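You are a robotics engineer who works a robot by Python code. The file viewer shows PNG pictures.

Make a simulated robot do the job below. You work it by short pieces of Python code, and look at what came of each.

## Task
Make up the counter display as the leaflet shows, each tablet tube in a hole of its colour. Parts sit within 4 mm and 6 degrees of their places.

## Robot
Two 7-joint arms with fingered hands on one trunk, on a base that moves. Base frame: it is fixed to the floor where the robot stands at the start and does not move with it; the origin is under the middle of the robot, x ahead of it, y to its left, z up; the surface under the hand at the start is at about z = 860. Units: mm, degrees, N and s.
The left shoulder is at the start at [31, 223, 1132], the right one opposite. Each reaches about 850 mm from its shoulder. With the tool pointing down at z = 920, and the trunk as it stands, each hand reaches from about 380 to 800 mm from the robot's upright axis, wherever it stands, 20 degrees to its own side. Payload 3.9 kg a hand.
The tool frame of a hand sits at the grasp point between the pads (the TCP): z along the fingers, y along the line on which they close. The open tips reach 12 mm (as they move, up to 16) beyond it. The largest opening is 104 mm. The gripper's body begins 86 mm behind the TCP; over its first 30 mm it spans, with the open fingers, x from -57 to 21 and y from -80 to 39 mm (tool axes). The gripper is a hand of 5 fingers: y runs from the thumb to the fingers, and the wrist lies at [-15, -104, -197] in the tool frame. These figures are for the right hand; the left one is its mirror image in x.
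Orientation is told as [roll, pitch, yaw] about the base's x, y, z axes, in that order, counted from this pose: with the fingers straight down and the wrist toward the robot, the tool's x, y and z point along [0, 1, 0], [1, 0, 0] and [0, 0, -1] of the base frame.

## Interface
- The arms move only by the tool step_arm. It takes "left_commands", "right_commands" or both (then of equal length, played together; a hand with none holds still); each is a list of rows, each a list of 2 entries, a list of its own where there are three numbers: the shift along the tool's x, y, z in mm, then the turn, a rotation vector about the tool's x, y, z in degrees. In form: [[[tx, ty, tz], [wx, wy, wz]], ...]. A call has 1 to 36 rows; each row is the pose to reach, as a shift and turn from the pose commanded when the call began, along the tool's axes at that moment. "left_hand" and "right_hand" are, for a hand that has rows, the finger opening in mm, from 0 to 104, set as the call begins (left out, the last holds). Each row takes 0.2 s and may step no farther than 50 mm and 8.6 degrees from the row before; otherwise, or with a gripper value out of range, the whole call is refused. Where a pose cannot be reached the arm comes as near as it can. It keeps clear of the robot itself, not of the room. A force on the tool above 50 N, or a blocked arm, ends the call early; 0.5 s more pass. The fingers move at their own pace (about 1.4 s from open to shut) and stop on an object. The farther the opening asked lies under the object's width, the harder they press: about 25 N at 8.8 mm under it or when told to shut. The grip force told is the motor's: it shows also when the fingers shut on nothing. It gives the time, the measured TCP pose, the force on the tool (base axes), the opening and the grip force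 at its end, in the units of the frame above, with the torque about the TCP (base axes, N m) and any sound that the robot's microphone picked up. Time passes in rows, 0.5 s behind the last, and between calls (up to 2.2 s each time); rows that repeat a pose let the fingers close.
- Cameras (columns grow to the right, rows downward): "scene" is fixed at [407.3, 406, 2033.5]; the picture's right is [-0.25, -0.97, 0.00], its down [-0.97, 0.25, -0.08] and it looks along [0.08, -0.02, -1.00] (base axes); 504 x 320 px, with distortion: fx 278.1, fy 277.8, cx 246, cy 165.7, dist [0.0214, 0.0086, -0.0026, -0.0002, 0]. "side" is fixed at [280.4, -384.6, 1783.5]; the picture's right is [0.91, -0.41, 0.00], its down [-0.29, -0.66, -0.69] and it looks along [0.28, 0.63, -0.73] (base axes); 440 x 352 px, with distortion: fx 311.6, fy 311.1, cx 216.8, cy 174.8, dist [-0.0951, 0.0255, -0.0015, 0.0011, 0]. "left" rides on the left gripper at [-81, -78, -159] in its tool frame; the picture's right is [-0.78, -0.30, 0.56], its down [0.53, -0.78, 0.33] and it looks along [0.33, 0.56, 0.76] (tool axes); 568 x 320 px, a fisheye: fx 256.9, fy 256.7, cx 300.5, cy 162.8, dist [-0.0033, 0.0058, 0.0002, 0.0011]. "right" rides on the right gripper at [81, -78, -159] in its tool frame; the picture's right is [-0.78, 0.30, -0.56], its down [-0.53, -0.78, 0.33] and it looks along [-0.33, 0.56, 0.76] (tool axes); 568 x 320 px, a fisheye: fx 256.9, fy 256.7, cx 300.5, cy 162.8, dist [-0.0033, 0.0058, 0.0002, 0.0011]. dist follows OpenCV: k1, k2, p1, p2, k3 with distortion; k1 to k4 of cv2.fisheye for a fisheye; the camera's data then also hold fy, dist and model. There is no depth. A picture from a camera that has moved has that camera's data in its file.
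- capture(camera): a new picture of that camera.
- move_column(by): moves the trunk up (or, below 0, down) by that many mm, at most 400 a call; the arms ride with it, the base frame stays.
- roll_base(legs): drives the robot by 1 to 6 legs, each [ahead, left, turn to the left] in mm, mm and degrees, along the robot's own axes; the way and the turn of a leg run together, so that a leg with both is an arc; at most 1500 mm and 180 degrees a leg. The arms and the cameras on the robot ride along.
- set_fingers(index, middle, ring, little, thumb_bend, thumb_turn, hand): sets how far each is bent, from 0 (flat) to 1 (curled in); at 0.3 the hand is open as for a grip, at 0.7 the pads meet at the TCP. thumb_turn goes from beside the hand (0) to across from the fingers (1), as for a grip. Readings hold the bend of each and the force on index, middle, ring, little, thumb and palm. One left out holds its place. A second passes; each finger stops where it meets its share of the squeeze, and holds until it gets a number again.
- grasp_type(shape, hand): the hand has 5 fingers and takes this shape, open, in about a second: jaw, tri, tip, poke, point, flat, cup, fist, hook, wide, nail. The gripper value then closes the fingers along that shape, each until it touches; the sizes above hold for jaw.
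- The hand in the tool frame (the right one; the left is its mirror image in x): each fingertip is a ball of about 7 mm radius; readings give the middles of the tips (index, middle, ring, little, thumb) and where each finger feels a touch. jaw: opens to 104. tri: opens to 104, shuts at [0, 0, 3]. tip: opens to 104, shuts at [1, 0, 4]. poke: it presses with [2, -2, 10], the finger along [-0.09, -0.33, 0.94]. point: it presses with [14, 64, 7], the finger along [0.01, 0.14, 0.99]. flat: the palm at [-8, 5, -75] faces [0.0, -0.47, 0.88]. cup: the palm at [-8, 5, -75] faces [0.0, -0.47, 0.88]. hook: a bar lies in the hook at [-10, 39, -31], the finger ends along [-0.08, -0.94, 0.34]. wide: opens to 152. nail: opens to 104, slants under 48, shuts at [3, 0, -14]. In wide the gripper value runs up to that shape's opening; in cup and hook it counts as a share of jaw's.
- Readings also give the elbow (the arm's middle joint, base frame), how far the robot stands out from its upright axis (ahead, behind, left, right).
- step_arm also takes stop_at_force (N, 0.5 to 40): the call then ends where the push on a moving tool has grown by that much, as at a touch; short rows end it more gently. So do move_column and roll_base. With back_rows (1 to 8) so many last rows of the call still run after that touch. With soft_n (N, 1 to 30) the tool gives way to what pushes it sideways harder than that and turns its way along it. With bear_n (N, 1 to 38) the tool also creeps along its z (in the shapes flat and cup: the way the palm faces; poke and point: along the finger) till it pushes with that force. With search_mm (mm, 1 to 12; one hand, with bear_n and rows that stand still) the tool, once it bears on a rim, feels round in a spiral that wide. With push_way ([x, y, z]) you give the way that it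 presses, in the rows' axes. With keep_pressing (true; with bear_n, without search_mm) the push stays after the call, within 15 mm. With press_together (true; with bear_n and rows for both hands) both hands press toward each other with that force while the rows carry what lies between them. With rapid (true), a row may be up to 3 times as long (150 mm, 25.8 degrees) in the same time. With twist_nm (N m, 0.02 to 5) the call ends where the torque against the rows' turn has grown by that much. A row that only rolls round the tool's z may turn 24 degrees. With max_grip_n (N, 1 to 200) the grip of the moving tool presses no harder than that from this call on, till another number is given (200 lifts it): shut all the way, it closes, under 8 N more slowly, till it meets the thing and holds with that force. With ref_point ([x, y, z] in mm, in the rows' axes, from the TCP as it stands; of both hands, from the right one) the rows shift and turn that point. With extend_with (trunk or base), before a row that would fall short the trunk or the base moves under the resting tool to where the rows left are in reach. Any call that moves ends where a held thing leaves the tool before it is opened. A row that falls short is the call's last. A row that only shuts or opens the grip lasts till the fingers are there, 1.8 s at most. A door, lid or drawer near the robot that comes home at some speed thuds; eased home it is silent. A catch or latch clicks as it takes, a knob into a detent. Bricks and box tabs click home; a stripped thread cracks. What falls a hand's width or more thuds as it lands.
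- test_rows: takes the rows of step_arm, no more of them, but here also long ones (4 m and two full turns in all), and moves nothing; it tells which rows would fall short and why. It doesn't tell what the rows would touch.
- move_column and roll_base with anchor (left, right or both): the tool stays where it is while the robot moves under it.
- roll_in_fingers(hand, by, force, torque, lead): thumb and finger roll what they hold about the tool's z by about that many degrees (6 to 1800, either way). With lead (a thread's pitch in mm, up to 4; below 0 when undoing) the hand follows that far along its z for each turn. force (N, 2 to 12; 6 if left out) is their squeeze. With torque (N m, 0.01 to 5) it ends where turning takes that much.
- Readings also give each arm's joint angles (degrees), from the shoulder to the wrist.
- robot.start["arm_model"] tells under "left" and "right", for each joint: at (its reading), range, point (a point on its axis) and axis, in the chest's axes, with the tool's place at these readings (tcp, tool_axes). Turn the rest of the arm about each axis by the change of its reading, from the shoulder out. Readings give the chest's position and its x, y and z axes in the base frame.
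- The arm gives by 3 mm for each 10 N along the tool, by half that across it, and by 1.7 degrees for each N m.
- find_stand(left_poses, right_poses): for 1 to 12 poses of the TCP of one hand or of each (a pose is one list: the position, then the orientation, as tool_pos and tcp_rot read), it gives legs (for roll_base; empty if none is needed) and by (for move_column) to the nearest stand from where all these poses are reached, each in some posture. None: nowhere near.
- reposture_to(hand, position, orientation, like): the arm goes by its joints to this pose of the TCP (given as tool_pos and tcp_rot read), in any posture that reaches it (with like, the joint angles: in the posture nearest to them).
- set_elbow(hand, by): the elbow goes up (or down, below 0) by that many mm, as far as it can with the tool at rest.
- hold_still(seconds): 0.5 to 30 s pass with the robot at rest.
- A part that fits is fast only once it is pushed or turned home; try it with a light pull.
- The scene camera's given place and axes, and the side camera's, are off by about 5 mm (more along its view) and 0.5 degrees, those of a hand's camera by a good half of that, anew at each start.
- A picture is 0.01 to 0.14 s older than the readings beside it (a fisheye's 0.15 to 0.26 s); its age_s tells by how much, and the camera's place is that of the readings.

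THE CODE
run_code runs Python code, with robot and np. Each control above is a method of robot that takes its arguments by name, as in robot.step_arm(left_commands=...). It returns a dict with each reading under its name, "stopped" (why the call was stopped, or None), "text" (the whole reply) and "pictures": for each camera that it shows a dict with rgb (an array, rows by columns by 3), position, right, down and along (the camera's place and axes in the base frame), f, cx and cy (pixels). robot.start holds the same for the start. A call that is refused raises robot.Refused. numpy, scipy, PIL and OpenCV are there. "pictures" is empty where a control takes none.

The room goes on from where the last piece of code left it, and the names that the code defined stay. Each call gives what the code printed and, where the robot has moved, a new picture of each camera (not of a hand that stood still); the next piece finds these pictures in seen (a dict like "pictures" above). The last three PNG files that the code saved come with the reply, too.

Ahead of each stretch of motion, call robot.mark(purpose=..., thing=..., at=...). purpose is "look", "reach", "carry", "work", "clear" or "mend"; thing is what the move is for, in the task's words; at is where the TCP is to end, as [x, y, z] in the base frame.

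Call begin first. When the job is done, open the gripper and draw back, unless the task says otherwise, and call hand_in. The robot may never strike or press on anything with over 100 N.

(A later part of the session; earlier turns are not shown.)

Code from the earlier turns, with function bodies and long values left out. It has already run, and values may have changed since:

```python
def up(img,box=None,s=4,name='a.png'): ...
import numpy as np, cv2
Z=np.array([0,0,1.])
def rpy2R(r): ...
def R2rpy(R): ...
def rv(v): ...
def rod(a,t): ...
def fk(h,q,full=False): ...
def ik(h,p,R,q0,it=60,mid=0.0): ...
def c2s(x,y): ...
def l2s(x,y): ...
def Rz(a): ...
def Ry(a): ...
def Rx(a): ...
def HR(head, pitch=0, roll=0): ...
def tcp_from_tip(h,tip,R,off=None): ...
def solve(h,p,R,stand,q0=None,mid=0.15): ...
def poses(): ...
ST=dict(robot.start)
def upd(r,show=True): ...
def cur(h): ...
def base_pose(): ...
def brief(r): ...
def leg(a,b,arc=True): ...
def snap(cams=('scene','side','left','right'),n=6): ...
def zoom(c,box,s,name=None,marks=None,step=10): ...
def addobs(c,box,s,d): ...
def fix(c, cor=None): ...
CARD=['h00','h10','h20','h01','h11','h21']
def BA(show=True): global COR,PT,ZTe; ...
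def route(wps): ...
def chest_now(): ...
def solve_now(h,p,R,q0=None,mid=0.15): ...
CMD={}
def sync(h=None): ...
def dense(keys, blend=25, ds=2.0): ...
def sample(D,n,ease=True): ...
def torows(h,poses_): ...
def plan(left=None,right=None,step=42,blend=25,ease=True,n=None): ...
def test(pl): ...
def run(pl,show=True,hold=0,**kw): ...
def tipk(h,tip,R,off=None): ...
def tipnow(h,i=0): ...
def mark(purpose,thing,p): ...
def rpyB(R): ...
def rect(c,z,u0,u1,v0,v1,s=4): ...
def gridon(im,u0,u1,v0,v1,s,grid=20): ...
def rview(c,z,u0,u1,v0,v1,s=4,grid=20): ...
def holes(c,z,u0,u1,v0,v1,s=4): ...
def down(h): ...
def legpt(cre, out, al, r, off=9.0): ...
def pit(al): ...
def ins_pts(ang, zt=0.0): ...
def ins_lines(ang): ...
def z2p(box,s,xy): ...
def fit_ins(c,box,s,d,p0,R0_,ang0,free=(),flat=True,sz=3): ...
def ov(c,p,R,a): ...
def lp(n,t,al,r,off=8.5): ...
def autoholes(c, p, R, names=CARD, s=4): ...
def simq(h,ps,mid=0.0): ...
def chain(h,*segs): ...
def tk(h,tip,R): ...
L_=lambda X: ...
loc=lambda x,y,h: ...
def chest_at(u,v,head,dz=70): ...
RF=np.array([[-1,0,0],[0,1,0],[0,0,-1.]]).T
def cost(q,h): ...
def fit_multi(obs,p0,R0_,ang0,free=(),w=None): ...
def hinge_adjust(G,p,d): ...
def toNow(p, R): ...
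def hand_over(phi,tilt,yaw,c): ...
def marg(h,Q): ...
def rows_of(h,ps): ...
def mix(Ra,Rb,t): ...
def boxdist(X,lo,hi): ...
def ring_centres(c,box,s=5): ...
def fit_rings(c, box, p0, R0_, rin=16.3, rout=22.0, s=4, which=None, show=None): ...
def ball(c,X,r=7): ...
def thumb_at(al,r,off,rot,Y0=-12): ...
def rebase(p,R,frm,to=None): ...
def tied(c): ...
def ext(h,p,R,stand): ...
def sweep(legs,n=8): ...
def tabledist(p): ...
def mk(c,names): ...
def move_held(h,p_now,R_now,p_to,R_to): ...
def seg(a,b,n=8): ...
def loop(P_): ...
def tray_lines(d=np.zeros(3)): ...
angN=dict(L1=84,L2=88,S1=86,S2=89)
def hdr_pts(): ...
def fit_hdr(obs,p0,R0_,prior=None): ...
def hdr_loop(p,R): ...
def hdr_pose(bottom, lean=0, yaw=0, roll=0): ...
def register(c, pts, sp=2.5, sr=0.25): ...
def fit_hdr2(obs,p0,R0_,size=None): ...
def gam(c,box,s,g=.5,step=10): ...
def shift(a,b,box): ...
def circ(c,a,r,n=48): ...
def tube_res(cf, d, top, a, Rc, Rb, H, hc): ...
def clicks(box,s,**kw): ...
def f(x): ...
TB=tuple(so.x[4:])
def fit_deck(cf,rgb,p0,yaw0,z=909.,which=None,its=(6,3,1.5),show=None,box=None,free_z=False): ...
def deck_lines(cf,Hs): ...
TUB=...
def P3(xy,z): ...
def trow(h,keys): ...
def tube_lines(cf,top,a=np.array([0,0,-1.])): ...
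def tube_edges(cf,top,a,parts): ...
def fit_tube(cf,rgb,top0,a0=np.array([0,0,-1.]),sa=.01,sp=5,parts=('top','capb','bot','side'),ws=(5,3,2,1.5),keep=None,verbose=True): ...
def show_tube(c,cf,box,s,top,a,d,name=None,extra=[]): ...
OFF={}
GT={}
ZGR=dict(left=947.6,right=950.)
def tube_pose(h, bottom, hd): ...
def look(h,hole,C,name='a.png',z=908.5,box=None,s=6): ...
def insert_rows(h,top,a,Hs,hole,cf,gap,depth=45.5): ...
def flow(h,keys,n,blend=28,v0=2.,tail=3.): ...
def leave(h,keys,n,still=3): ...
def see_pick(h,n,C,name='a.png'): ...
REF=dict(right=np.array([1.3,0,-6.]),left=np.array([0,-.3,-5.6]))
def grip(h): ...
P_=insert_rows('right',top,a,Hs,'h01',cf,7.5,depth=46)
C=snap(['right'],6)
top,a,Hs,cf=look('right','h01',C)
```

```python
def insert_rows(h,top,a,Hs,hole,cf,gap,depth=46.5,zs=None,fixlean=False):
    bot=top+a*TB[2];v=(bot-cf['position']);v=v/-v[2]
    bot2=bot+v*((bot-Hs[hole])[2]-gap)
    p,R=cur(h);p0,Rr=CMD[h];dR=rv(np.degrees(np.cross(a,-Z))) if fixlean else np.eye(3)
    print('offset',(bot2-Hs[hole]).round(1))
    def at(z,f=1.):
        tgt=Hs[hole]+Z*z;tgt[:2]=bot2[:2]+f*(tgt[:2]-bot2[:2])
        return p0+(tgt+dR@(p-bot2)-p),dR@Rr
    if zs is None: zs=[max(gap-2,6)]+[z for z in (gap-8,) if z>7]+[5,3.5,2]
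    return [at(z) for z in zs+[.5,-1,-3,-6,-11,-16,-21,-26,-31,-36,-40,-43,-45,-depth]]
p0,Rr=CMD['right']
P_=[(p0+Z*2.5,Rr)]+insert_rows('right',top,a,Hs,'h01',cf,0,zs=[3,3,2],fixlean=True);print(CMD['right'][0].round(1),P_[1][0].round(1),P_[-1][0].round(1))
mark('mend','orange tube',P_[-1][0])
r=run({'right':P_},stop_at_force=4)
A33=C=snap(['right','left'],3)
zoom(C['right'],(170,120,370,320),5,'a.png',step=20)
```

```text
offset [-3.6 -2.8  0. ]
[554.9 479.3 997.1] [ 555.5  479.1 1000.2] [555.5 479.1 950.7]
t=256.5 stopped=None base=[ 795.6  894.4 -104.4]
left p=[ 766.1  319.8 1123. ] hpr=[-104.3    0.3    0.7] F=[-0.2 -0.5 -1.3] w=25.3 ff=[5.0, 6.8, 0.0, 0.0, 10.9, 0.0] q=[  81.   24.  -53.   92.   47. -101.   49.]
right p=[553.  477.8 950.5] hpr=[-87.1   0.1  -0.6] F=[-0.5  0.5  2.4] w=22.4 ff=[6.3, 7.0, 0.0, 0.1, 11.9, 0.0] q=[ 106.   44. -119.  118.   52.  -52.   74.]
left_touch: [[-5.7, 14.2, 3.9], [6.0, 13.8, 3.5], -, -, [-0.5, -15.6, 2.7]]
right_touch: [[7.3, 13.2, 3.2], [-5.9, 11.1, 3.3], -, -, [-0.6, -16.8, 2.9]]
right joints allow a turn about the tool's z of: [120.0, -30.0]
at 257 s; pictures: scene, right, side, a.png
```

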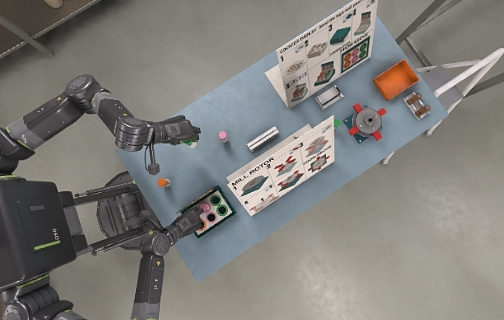

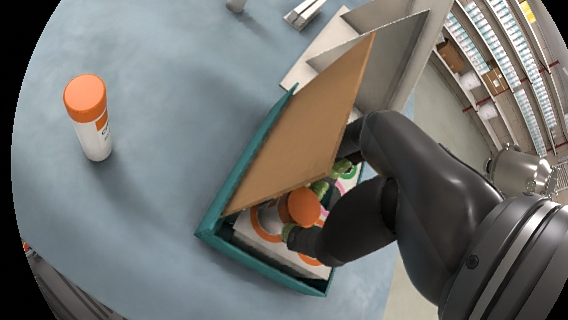

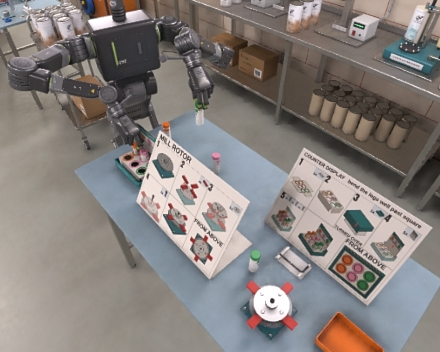

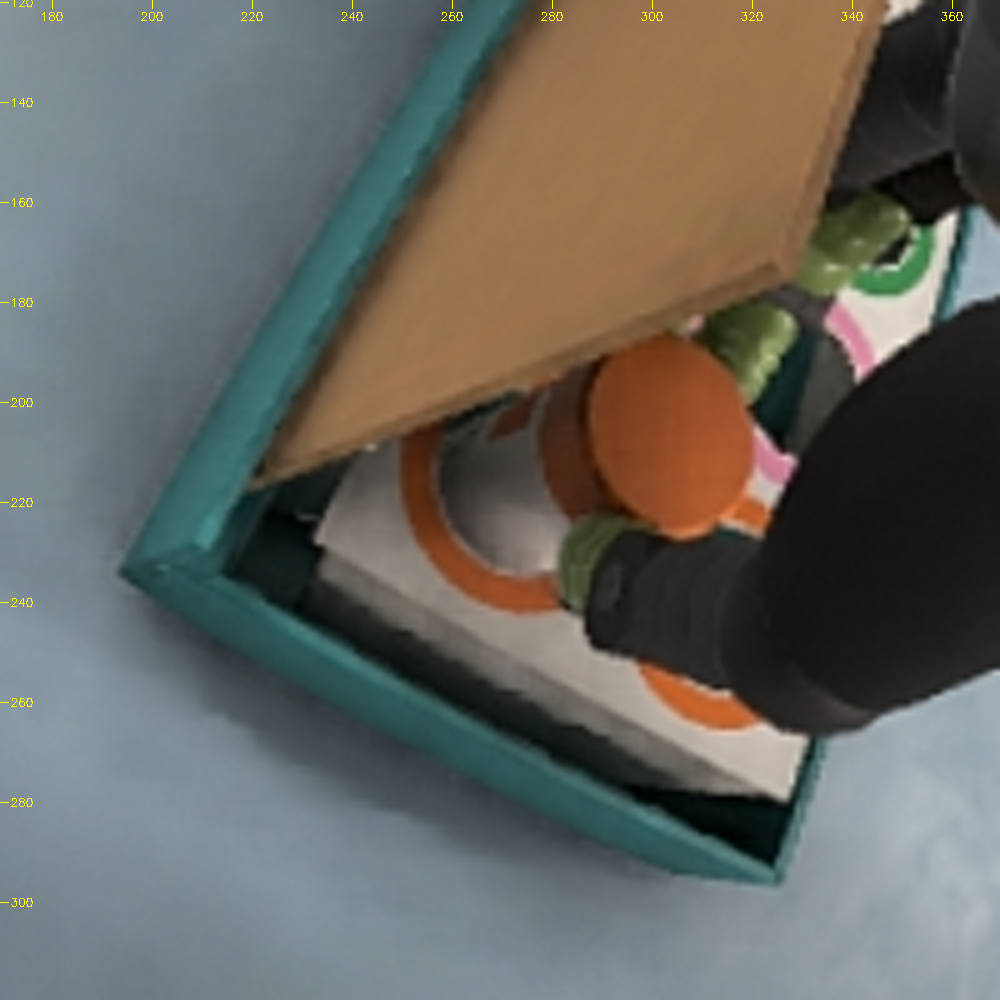

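```python
HS={k:v.copy() for k,v in Hs.items()};xD=np.array([529.5,427,0.2,0,23.4])
HS={n:np.array([529.3,427,908.5])+Rz(.2)@RF@ins_pts(angN)[n] for n in CARD}
PR=leave('right',[(P3((470,510),1025),HR(268)),(P3((245,560),1060),HR(255))],14,still=3)
sync('left')
kend=tube_pose('left',P3(HS['h20'],923),257)
kl=[(P3((660,385),1140),HR(256)),(kend[0]*[1,1,0]+[12,4,1138],kend[1]),(kend[0]+[0,0,45],kend[1]),kend]
PL=[CMD['left']]*8+plan(left=kl,step=30,blend=26)['left']
PR+=[PR[-1]]*(len(PL)-len(PR))
pl={'left':PL,'right':PR};test(pl)
print([p.round().tolist() for p,R in PL[8:]])
```

```text
24 rows: every row is in reach
left fingertips at the last pose, as now bent (base frame): [[350.0, 501.0, 1004.0], [368.0, 502.0, 1004.0], [380.0, 525.0, 1074.0], [391.0, 528.0, 1079.0], [354.0, 539.0, 1005.0]]
right fingertips at the last pose, as now bent (base frame): [[56.0, 591.0, 1055.0], [40.0, 590.0, 1055.0], [22.0, 610.0, 1125.0], [10.0, 610.0, 1129.0], [46.0, 630.0, 1056.0]]
[[758.0, 324.0, 1124.0], [740.0, 336.0, 1127.0], [716.0, 351.0, 1131.0], [691.0, 366.0, 1135.0], [667.0, 379.0, 1138.0], [640.0, 384.0, 1140.0], [612.0, 383.0, 1139.0], [583.0, 381.0, 1139.0], [554.0, 380.0, 1139.0], [528.0, 378.0, 1136.0], [514.0, 377.0, 1118.0], [510.0, 376.0, 1090.0], [507.0, 374.0, 1062.0], [505.0, 374.0, 1033.0], [505.0, 374.0, 1014.0], [505.0, 374.0, 1007.0]]
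at 257 s; pictures: scene, side
```

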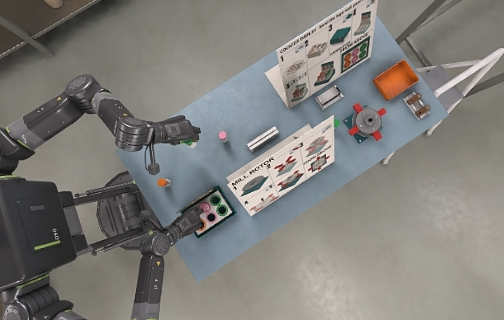

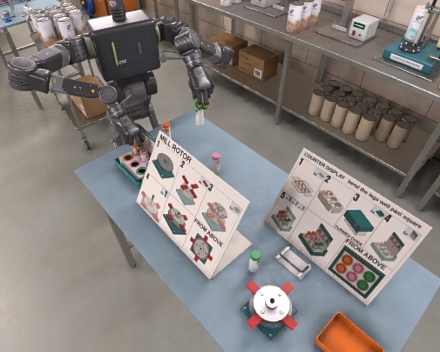

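```python
mark('carry','green tube',kend[0]-Z*57)
r=run(pl,right_hand=33,hold=2)
A34=C=snap(['left','right'],4)
top,a,Hs,cf=look('left','h20',C);print('gap by arm',cur('left')[0][2]-ZGR['left']-47.5)
up(C['right'],(0,0,300,320),3,'b.png')
```

```text
t=263.5 stopped=None base=[ 795.6  894.4 -104.4]
left p=[ 505.7  372.8 1009.3] hpr=[-103.2    0.2    1.2] F=[-0.2 -0.2 -1.1] w=25.0 ff=[4.5, 6.8, 0.0, 0.0, 10.4, 0.0] q=[ 92. -14. -90.  51.  56. -77.  70.]
right p=[ 242.3  560.9 1058.1] hpr=[-104.6    0.3    0.2] F=[-0.1  0.3  0.1] w=33.5 ff=[0.1, 0.0, 0.0, 0.1, 0.0, 0.0] q=[ 129.   83. -121.  103.   83.  -61.   22.]
left_mean force: [-0.07, -0.25, -0.45]
left_touch: [[-6.5, 13.8, 3.1], [4.8, 14.6, 3.9], -, -, [0.8, -16.1, 2.4]]
right_mean force: [-0.04, -0.1, -0.03]
left joints allow a turn about the tool's z of: [80.0, -10.0]
right joints allow a turn about the tool's z of: [170.0, -140.0]
tube top [ 505.8  373.6 1015.5] bottom [504.1 374.4 925.6] n 71 med px 0.19
in tool [ 0.  -0.9 -6.2] [-0.04 -0.    1.  ] before [ 0.4 -0.9 -5.6] [-0.02  0.    1.  ]
deck [531.42 426.99  -0.12   1.48  23.32] n 173 med mm 0.22
bottom-hole [-3.1 -0.4 15.6] lean deg [-1.1  0.5] view [ 0.27 -0.4 ]
gap by arm 14.199999999999932
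at 263 s; pictures: scene, right, left, side, a.png, b.png
```

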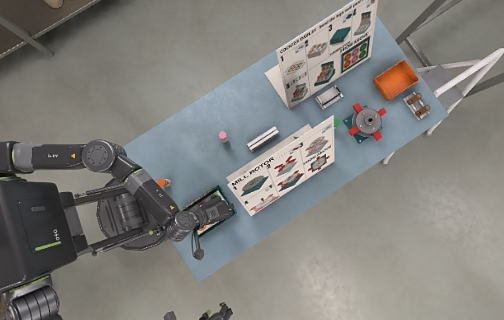

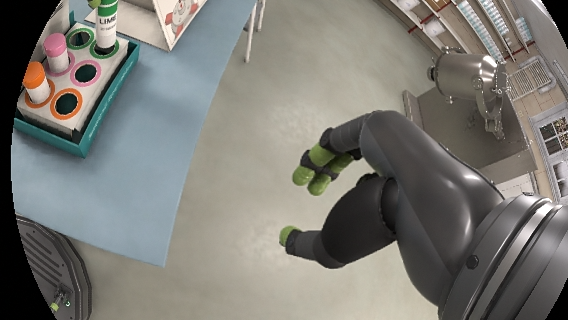

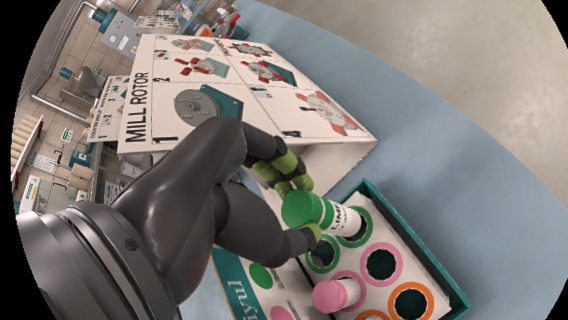

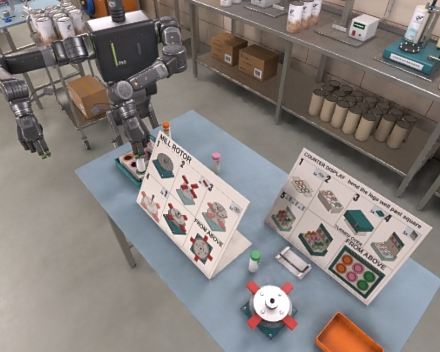

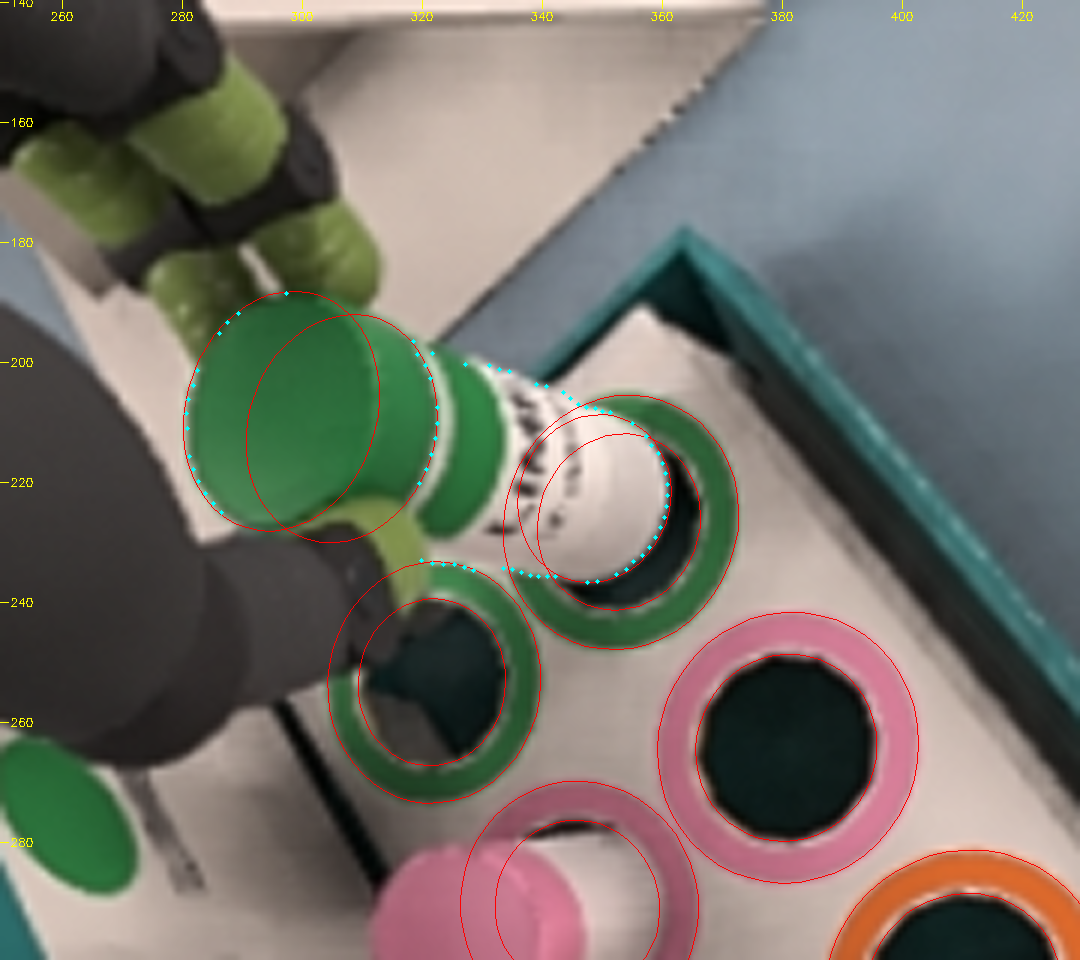

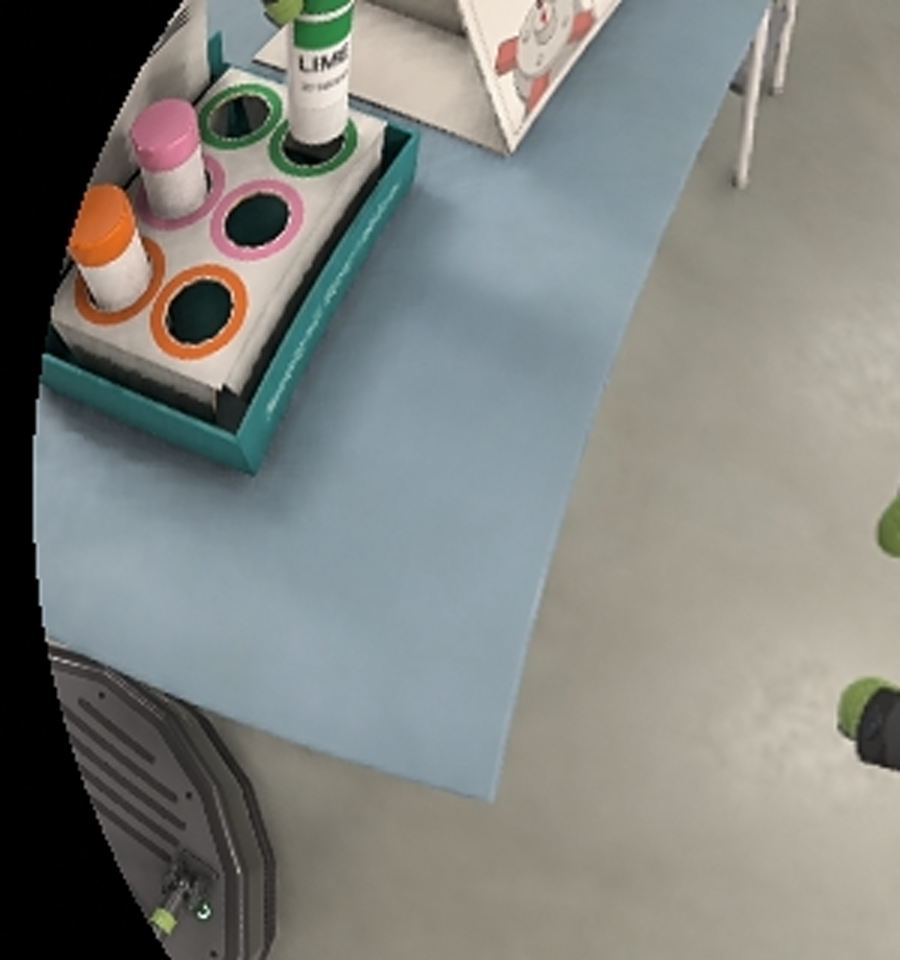

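```python
C=snap(['left'],4)
top,a,Hs,cf=look('left','h20',C,name=None)
P_=insert_rows('left',top,a,Hs,'h20',cf,12.5);print(CMD['left'][0].round(1),P_[1][0].round(1),P_[-1][0].round(1));test({'left':P_})
r=run({'left':P_},stop_at_force=3)
A35=C=snap(['right','left'],3)
zoom(C['left'],(230,120,430,320),5,'a.png',step=20);up(C['right'],(0,0,170,170),5,'b.png')
```

```text
tube top [ 505.7  373.6 1015.5] bottom [504.1 374.4 925.6] n 67 med px 0.18
in tool [ 0.  -0.8 -6.2] [-0.04 -0.    1.  ] before [ 0.4 -0.9 -5.6] [-0.02  0.    1.  ]
deck [531.44 427.    -0.11   1.5   23.34] n 175 med mm 0.24
bottom-hole [-3.2 -0.4 15.6] lean deg [-1.1  0.5] view [ 0.27 -0.4 ]
offset [-2.3 -1.7 12.5]
[ 505.   373.9 1007.3] [507.3 375.6 999.8] [507.3 375.6 948.3]
18 rows: every row is in reach
left fingertips at the last pose, as now bent (base frame): [[351.0, 503.0, 945.0], [369.0, 504.0, 945.0], [381.0, 527.0, 1015.0], [393.0, 530.0, 1020.0], [356.0, 542.0, 946.0]]
t=267.8 stopped=stopped in row 18 (left hand): the force on the tool changed by as much as was asked; the commanded pose now lies on the row's line, as far along as the tool got base=[ 795.6  894.4 -104.4]
left p=[510.1 376.1 949.9] hpr=[-103.3    0.1    1.1] F=[0.4 0.5 1.9] w=25.0 ff=[5.2, 6.5, 0.0, 0.0, 10.5, 0.0] q=[ 86. -13. -93.  52.  51. -74.  73.]
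right p=[ 242.6  560.6 1058. ] hpr=[-104.6    0.3    0.2] F=[ 0.5  0.2 -0.1] w=33.5 ff=[0.0, 0.1, 0.0, 0.0, 0.0, 0.0] q=[ 128.   83. -121.  103.   83.  -60.   22.]
left_touch: [[-6.7, 14.0, 3.2], [6.2, 14.7, 4.1], -, -, [0.6, -15.7, 2.8]]
left joints allow a turn about the tool's z of: [80.0, -20.0]
stopped in row 18 (left hand): the force on the tool changed by as much as was asked; the commanded pose now lies on the row's line, as far along as the tool got
at 268 s; pictures: scene, left, side, a.png, b.png
```

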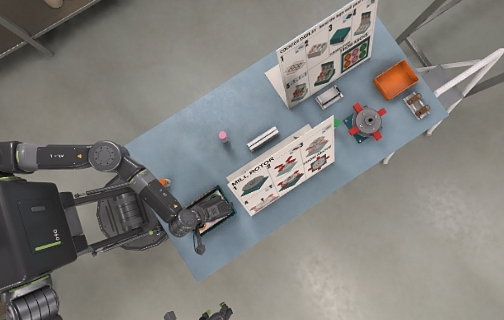

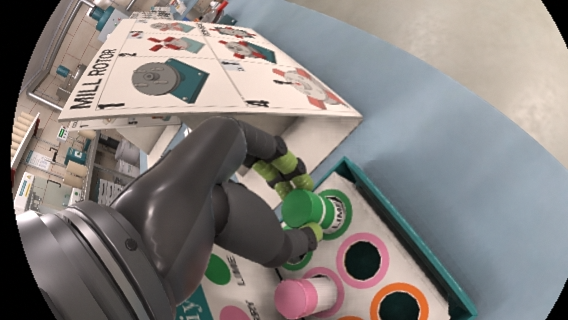

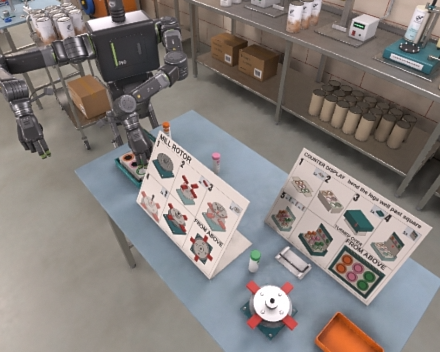

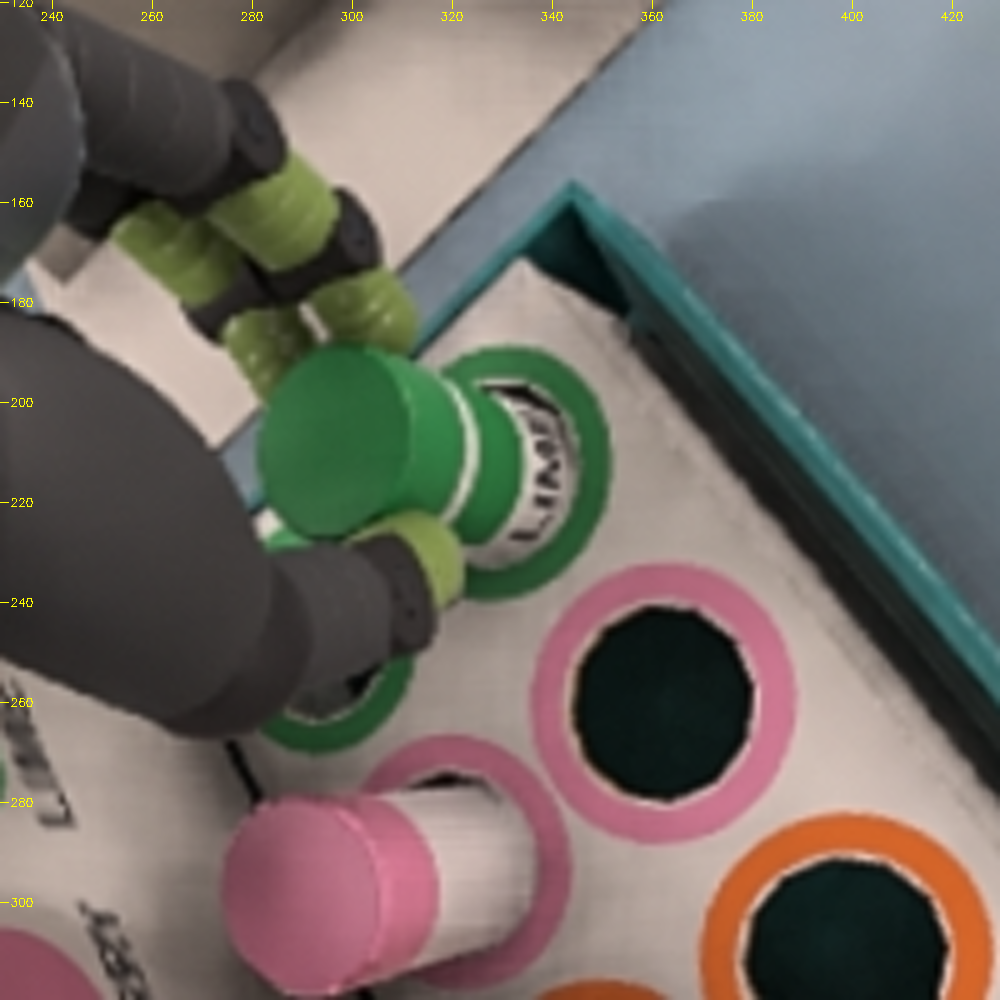

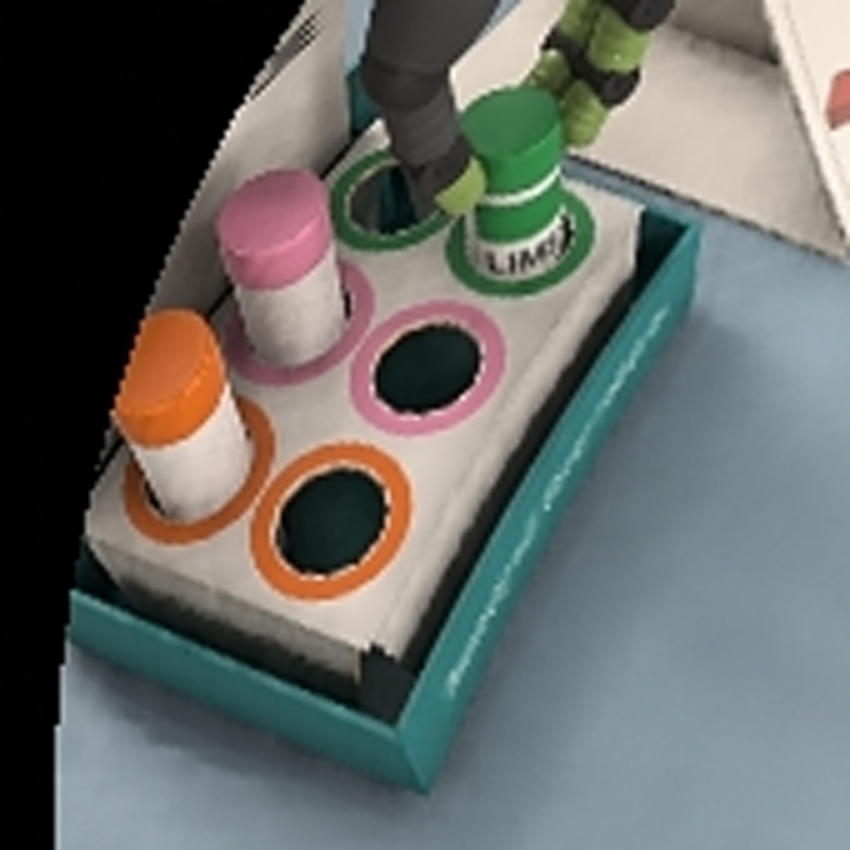

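```python
HSL={k:v.copy() for k,v in Hs.items()}
PL=leave('left',[(P3((510,380),1078),HR(256)),(P3((650,388),1080),HR(254)),(P3((745,250),1025),HR(251)),(P3(TUB['pink2'],1000),HR(250)),(P3(TUB['pink2'],949),HR(250))],18)
test({'left':PL});print([p.round().tolist() for p,R in PL[5:]])
mark('reach','pink tube',P3(TUB['pink2'],948))
r=run({'left':PL},left_hand=50,hold=1)
A36=C=snap(['left','right'],3)
see_pick('left','pink2',C);up(C['right'],(0,0,170,170),5,'b.png')
```

```text
24 rows: every row is in reach
left fingertips at the last pose, as now bent (base frame): [[631.0, 428.0, 947.0], [649.0, 427.0, 946.0], [665.0, 449.0, 1016.0], [677.0, 451.0, 1021.0], [640.0, 466.0, 947.0]]
[[510.0, 376.0, 974.0], [510.0, 376.0, 995.0], [510.0, 378.0, 1027.0], [511.0, 379.0, 1058.0], [525.0, 381.0, 1076.0], [554.0, 383.0, 1079.0], [586.0, 384.0, 1079.0], [618.0, 386.0, 1080.0], [647.0, 382.0, 1078.0], [667.0, 363.0, 1070.0], [684.0, 338.0, 1060.0], [701.0, 313.0, 1050.0], [719.0, 288.0, 1040.0], [735.0, 263.0, 1030.0], [746.0, 238.0, 1017.0], [751.0, 217.0, 997.0], [752.0, 211.0, 972.0], [752.0, 211.0, 955.0], [752.0, 211.0, 949.0]]
t=274.1 stopped=None base=[ 795.6  894.4 -104.4]
left p=[753.9 210.9 949.7] hpr=[-109.7    0.     0.3] F=[ 0.  -0.5 -0.7] w=49.7 ff=[0.0, 0.0, 0.1, 0.0, 0.1, 0.0] q=[ 83.  22. -86.  62.  59. -58.  42.]
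right p=[ 242.7  560.8 1058. ] hpr=[-104.6    0.3    0.2] F=[-0.9  0.3  0. ] w=33.5 ff=[0.0, 0.0, 0.0, 0.0, 0.0, 0.1] q=[ 130.   83. -123.  103.   83.  -60.   22.]
left joints allow a turn about the tool's z of: [60.0, -70.0]
tube top [751.1 208.7 951.1] bottom [751.4 208.8 861.2] n 75 med px 0.04
left top in tool [-1.9  3.  -1.4] [-0. -0.  1.]
at 274 s; pictures: scene, left, side, a.png, b.png
```

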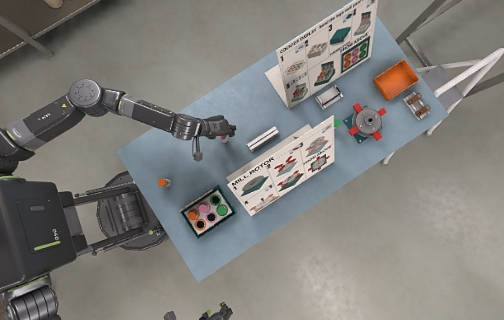

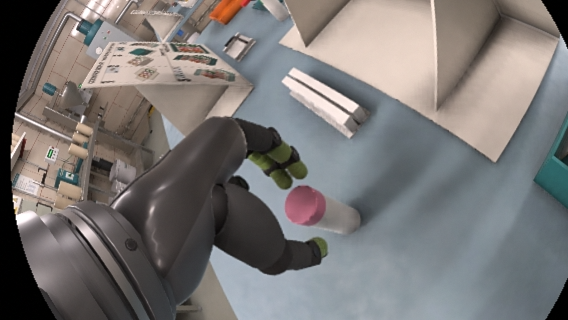

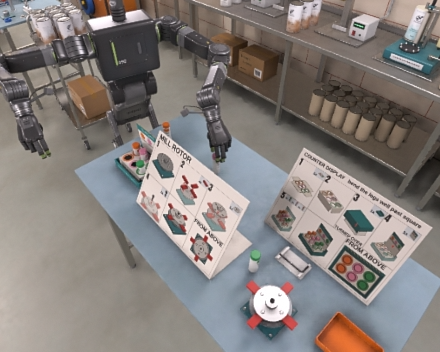

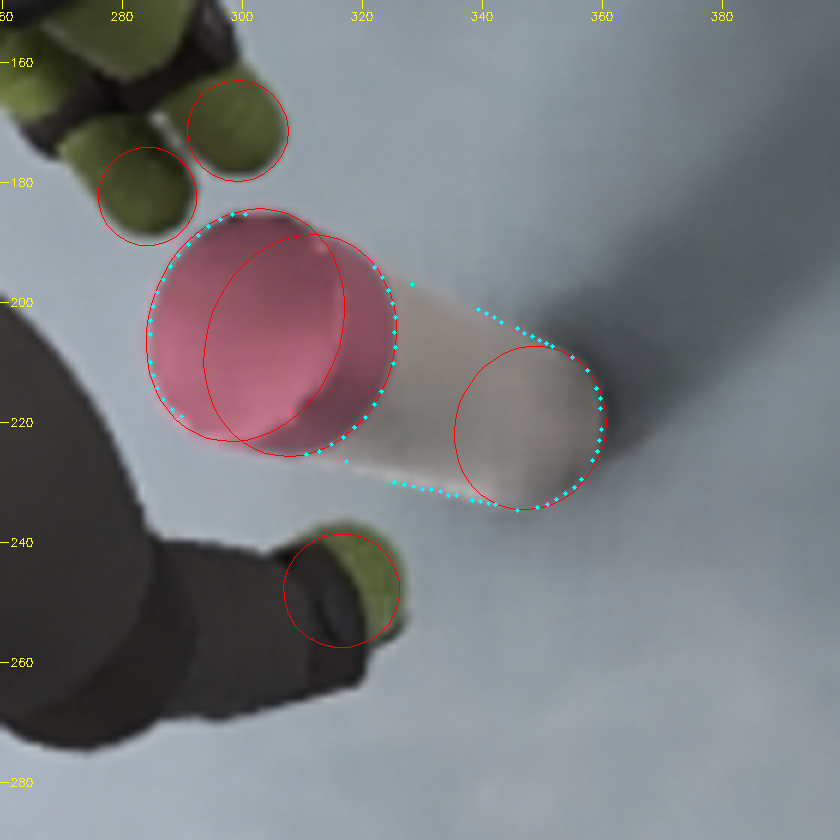

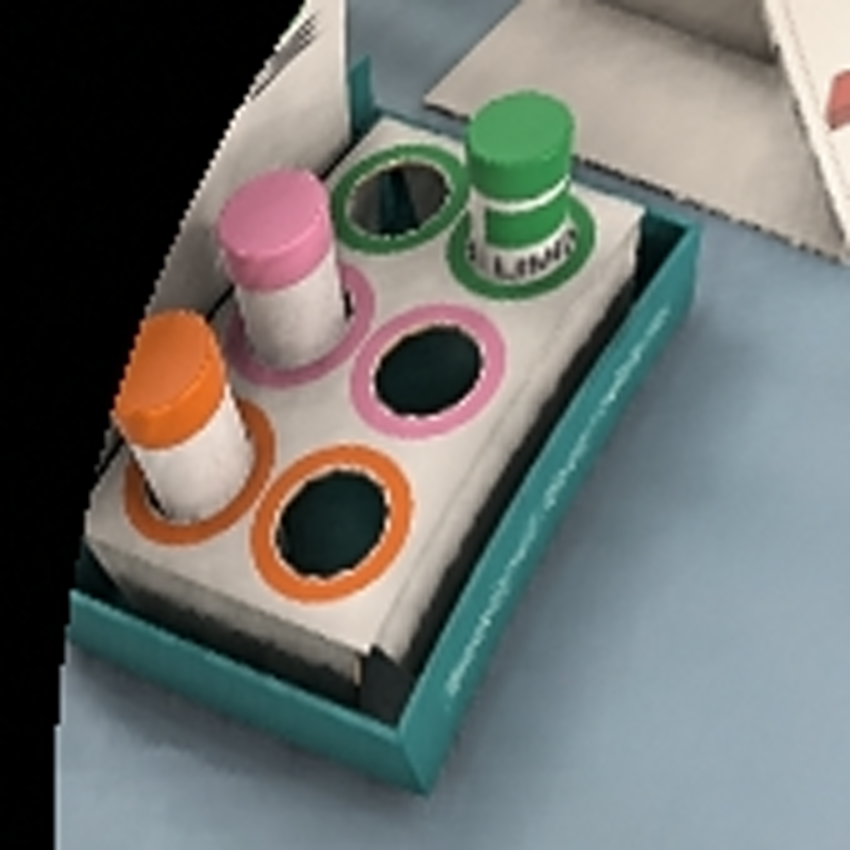

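```python
if grip('left'):
    pL,RL=CMD['left'];kend=tube_pose('left',HSL['h10']*[1,1,0]+[0,0,922],259)
    kl=[(pL+Z*50,RL),(P3((730,290),1095),HR(253)),(P3((650,420),1140),HR(257)),(kend[0]*[1,1,0]+[12,0,1138],kend[1]),(kend[0]+[0,0,45],kend[1]),kend]
    pl=plan(left=kl,step=32,blend=26);test(pl)
    print([p.round().tolist() for p,R in pl['left']])
    mark('carry','pink tube',kend[0]-Z*56)
    r=run(pl,hold=2)
    A37=C=snap(['left'],4)
    top,a,Hs,cf=look('left','h10',C);print('gap by arm',cur('left')[0][2]-ZGR['left']-47.5)
```

```text
left 23.3 [3.2, 5.7, 0.0, 0.0, 8.5, 0.0] [748.4 209.5 946.8]
tube top [750.1 210.3 955.5] bottom [749.5 210.2 865.6] n 54 med px 0.1
top in tool [ 1.4 -1.3 -8.7] [-0.01  0.    1.  ]
22 rows: every row is in reach
left fingertips at the last pose, as now bent (base frame): [[332.0, 548.0, 999.0], [349.0, 549.0, 1000.0], [360.0, 577.0, 1066.0], [371.0, 578.0, 1072.0], [335.0, 587.0, 1000.0]]
[[749.0, 209.0, 954.0], [748.0, 209.0, 978.0], [746.0, 218.0, 1005.0], [742.0, 236.0, 1029.0], [738.0, 255.0, 1052.0], [734.0, 274.0, 1075.0], [726.0, 295.0, 1094.0], [712.0, 319.0, 1105.0], [697.0, 343.0, 1114.0], [682.0, 368.0, 1122.0], [667.0, 393.0, 1131.0], [649.0, 414.0, 1138.0], [622.0, 421.0, 1140.0], [592.0, 423.0, 1139.0], [562.0, 424.0, 1139.0], [532.0, 425.0, 1137.0], [516.0, 426.0, 1121.0], [512.0, 426.0, 1091.0], [508.0, 426.0, 1061.0], [506.0, 426.0, 1031.0], [506.0, 426.0, 1010.0], [506.0, 426.0, 1003.0]]
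t=281.0 stopped=None base=[ 795.6  894.4 -104.4]
left p=[ 505.   425.6 1005.8] hpr=[-100.8    0.1    0.7] F=[-0.1  0.6  0.1] w=21.9 ff=[3.0, 5.4, 0.0, 0.0, 8.0, 0.0] q=[ 94. -13. -94.  64.  58. -82.  83.]
right p=[ 242.6  560.7 1058.1] hpr=[-104.6    0.3    0.2] F=[-0.8 -0.5  0. ] w=33.5 ff=[0.1, 0.1, 0.0, 0.1, 0.0, 0.0] q=[ 131.   83. -123.  103.   83.  -60.   22.]
left_mean force: [0.26, -0.29, -0.16]
left_touch: [[-7.2, 12.1, 3.9], [7.3, 14.2, 4.4], -, -, [1.2, -15.5, 3.0]]
right_mean force: [-0.25, -0.02, 0.1]
left joints allow a turn about the tool's z of: [110.0, -20.0]
tube top [ 506.1  426.9 1014.1] bottom [506.1 427.8 924.2] n 74 med px 0.01
in tool [ 1.  -1.5 -8.3] [-0.01 -0.01  1.  ] before [ 1.4 -1.3 -8.7] [-0.01  0.    1.  ]
deck [530.38 425.94   0.15  -0.3   23.39] n 126 med mm 0.22
bottom-hole [-0.2  1.9 16. ] lean deg [-0.   0.6] view [ 0.29 -0.39]
gap by arm 11.5
at 281 s; pictures: scene, left, side, a.png
```

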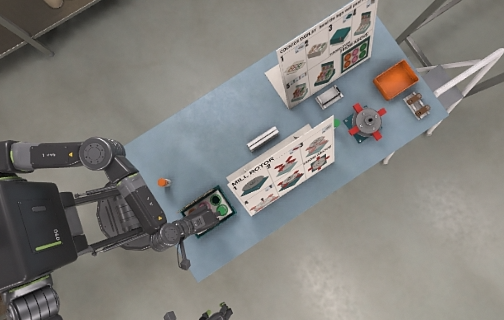

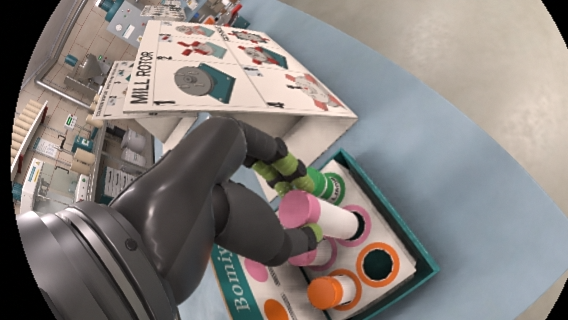

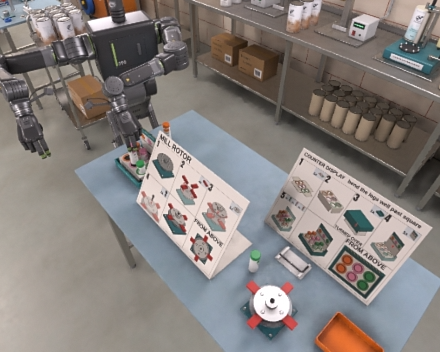

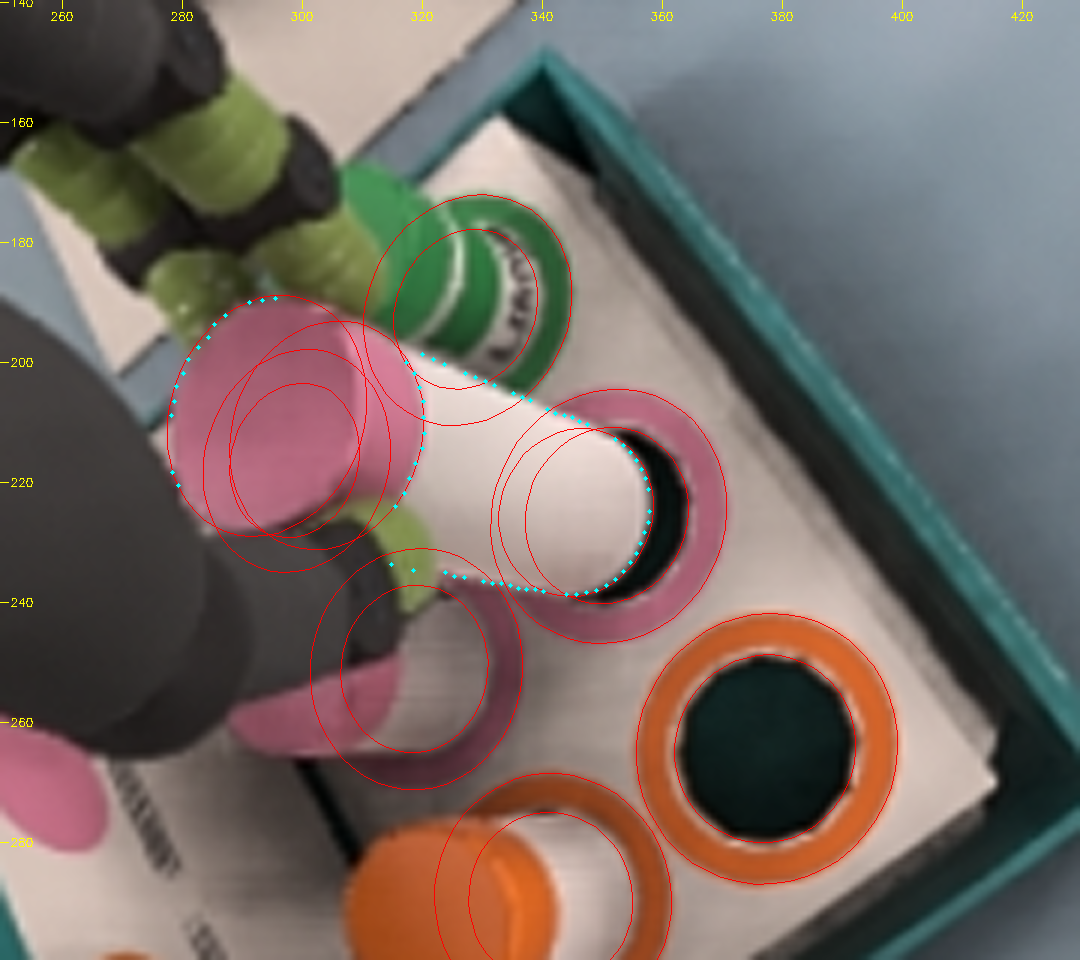

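```python
P_=insert_rows('left',top,a,Hs,'h10',cf,13);print(CMD['left'][0].round(1),P_[1][0].round(1),P_[-1][0].round(1));test({'left':P_})
r=run({'left':P_},stop_at_force=3)
A38=C=snap(['right','left'],3)
zoom(C['left'],(230,120,430,320),5,'a.png',step=20);up(C['right'],(0,0,170,170),5,'b.png')
```

```text
offset [ 0.7  0.7 13. ]
[ 505.8  426.1 1003.2] [505.1 425.3 995.2] [505.1 425.3 943.7]
18 rows: every row is in reach
left fingertips at the last pose, as now bent (base frame): [[331.0, 548.0, 940.0], [349.0, 549.0, 940.0], [360.0, 574.0, 1010.0], [372.0, 576.0, 1015.0], [333.0, 586.0, 941.0]]
t=284.7 stopped=stopped in row 16 (left hand): the force on the tool changed by as much as was asked; the commanded pose now lies on the row's line, as far along as the tool got base=[ 795.6  894.4 -104.4]
left p=[503.  425.5 956.8] hpr=[-100.8    0.1    0.7] F=[ 0.6  1.6 -0.2] w=22.6 ff=[4.5, 7.4, 0.0, 0.0, 9.4, 0.0] q=[ 87. -13. -93.  62.  50. -81.  83.]
right p=[ 242.3  560.4 1057.7] hpr=[-104.6    0.4    0.3] F=[-0.6  0.  -0.4] w=33.5 ff=[0.1, 0.0, 0.1, 0.1, 0.0, 0.0] q=[ 130.   83. -123.  103.   83.  -60.   22.]
left_touch: [[-5.7, 11.3, 4.3], [6.9, 14.3, 4.1], -, -, [1.8, -15.7, 3.0]]
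left joints allow a turn about the tool's z of: [100.0, -20.0]
stopped in row 16 (left hand): the force on the tool changed by as much as was asked; the commanded pose now lies on the row's line, as far along as the tool got
at 285 s; pictures: scene, left, side, a.png, b.png
```

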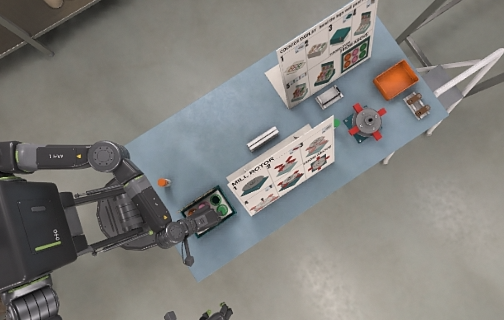

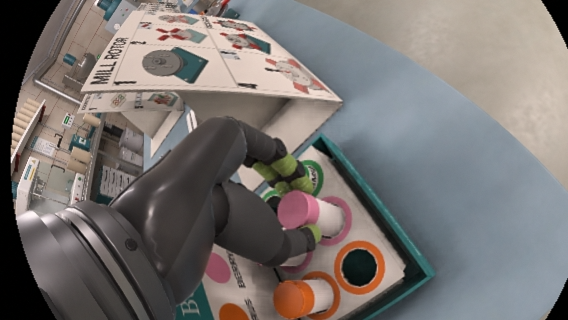

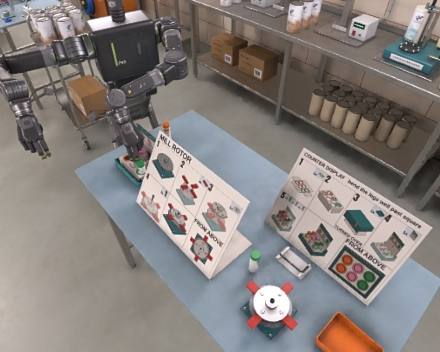

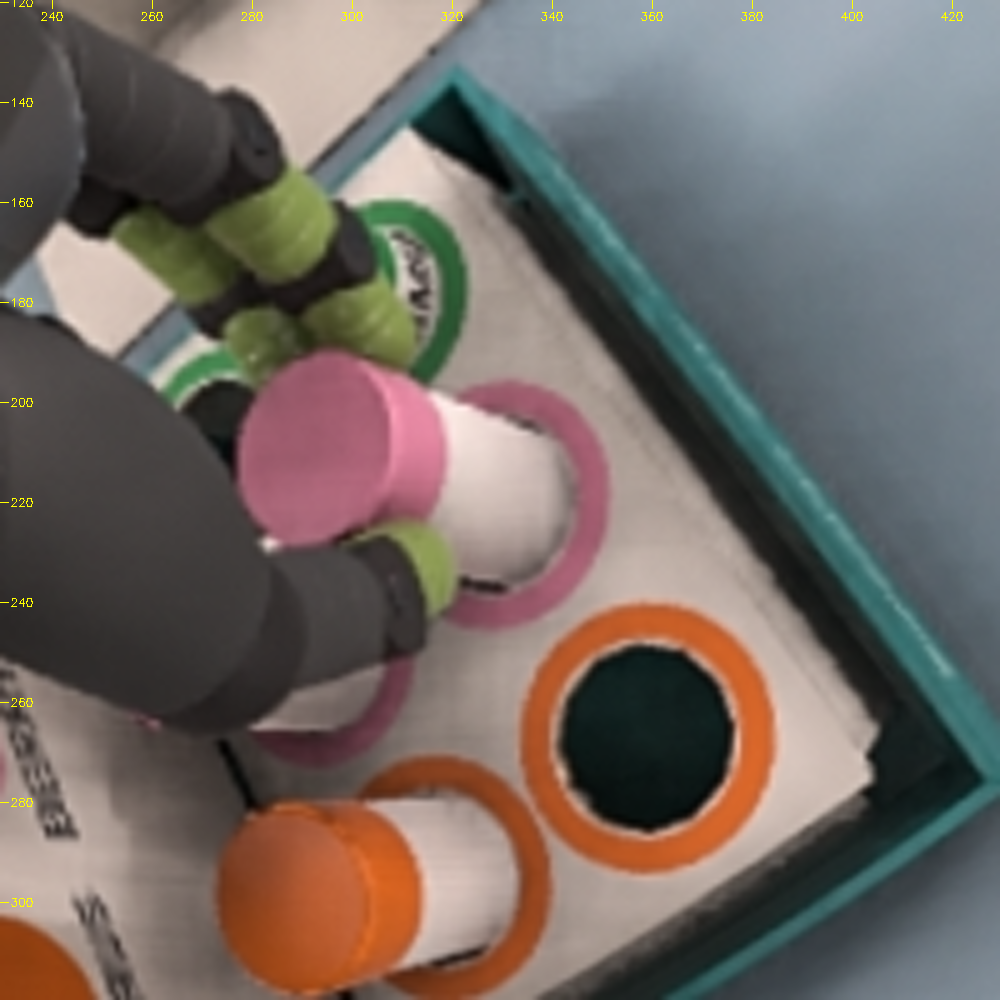

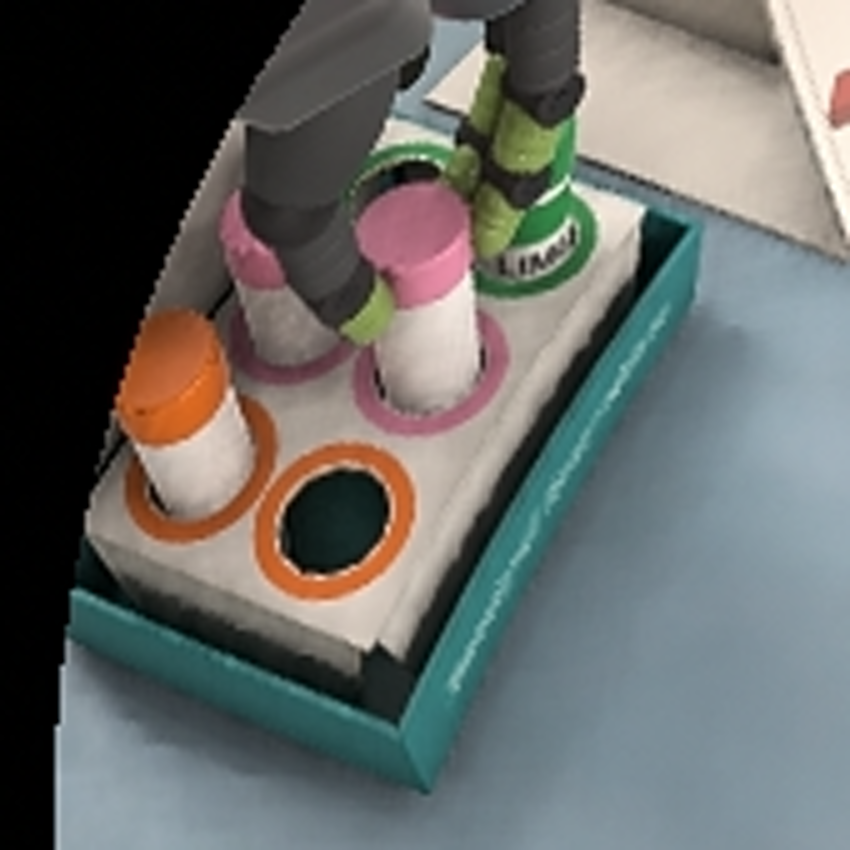

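```python
p0,Rr=CMD['left']
r=run({'left':[(p0+[.9,1.1,-d],Rr) for d in(1,3.5,6,7.5,9)]},stop_at_force=4)
A38=C=snap(['right','left'],3)
zoom(C['left'],(230,120,430,320),5,'a.png',step=20);up(C['right'],(0,0,170,170),5,'b.png')
```

```text
t=286.0 stopped=None base=[ 795.6  894.4 -104.4]
left p=[505.  424.8 949. ] hpr=[-100.8    0.1    0.7] F=[-0.3 -0.4  1.1] w=22.8 ff=[4.4, 6.5, 0.0, 0.1, 8.4, 0.0] q=[ 86. -13. -94.  62.  50. -81.  84.]
right p=[ 242.7  560.8 1058.2] hpr=[-104.6    0.3    0.3] F=[ 0.5 -0.3  0.1] w=33.5 ff=[0.1, 0.1, 0.0, 0.0, 0.0, 0.0] q=[ 130.   83. -123.  103.   83.  -60.   22.]
left_touch: [[-6.0, 12.3, 3.7], [6.6, 14.0, 4.5], -, -, [2.0, -16.1, 3.1]]
left joints allow a turn about the tool's z of: [100.0, -20.0]
at 286 s; pictures: scene, left, side, a.png, b.png
```

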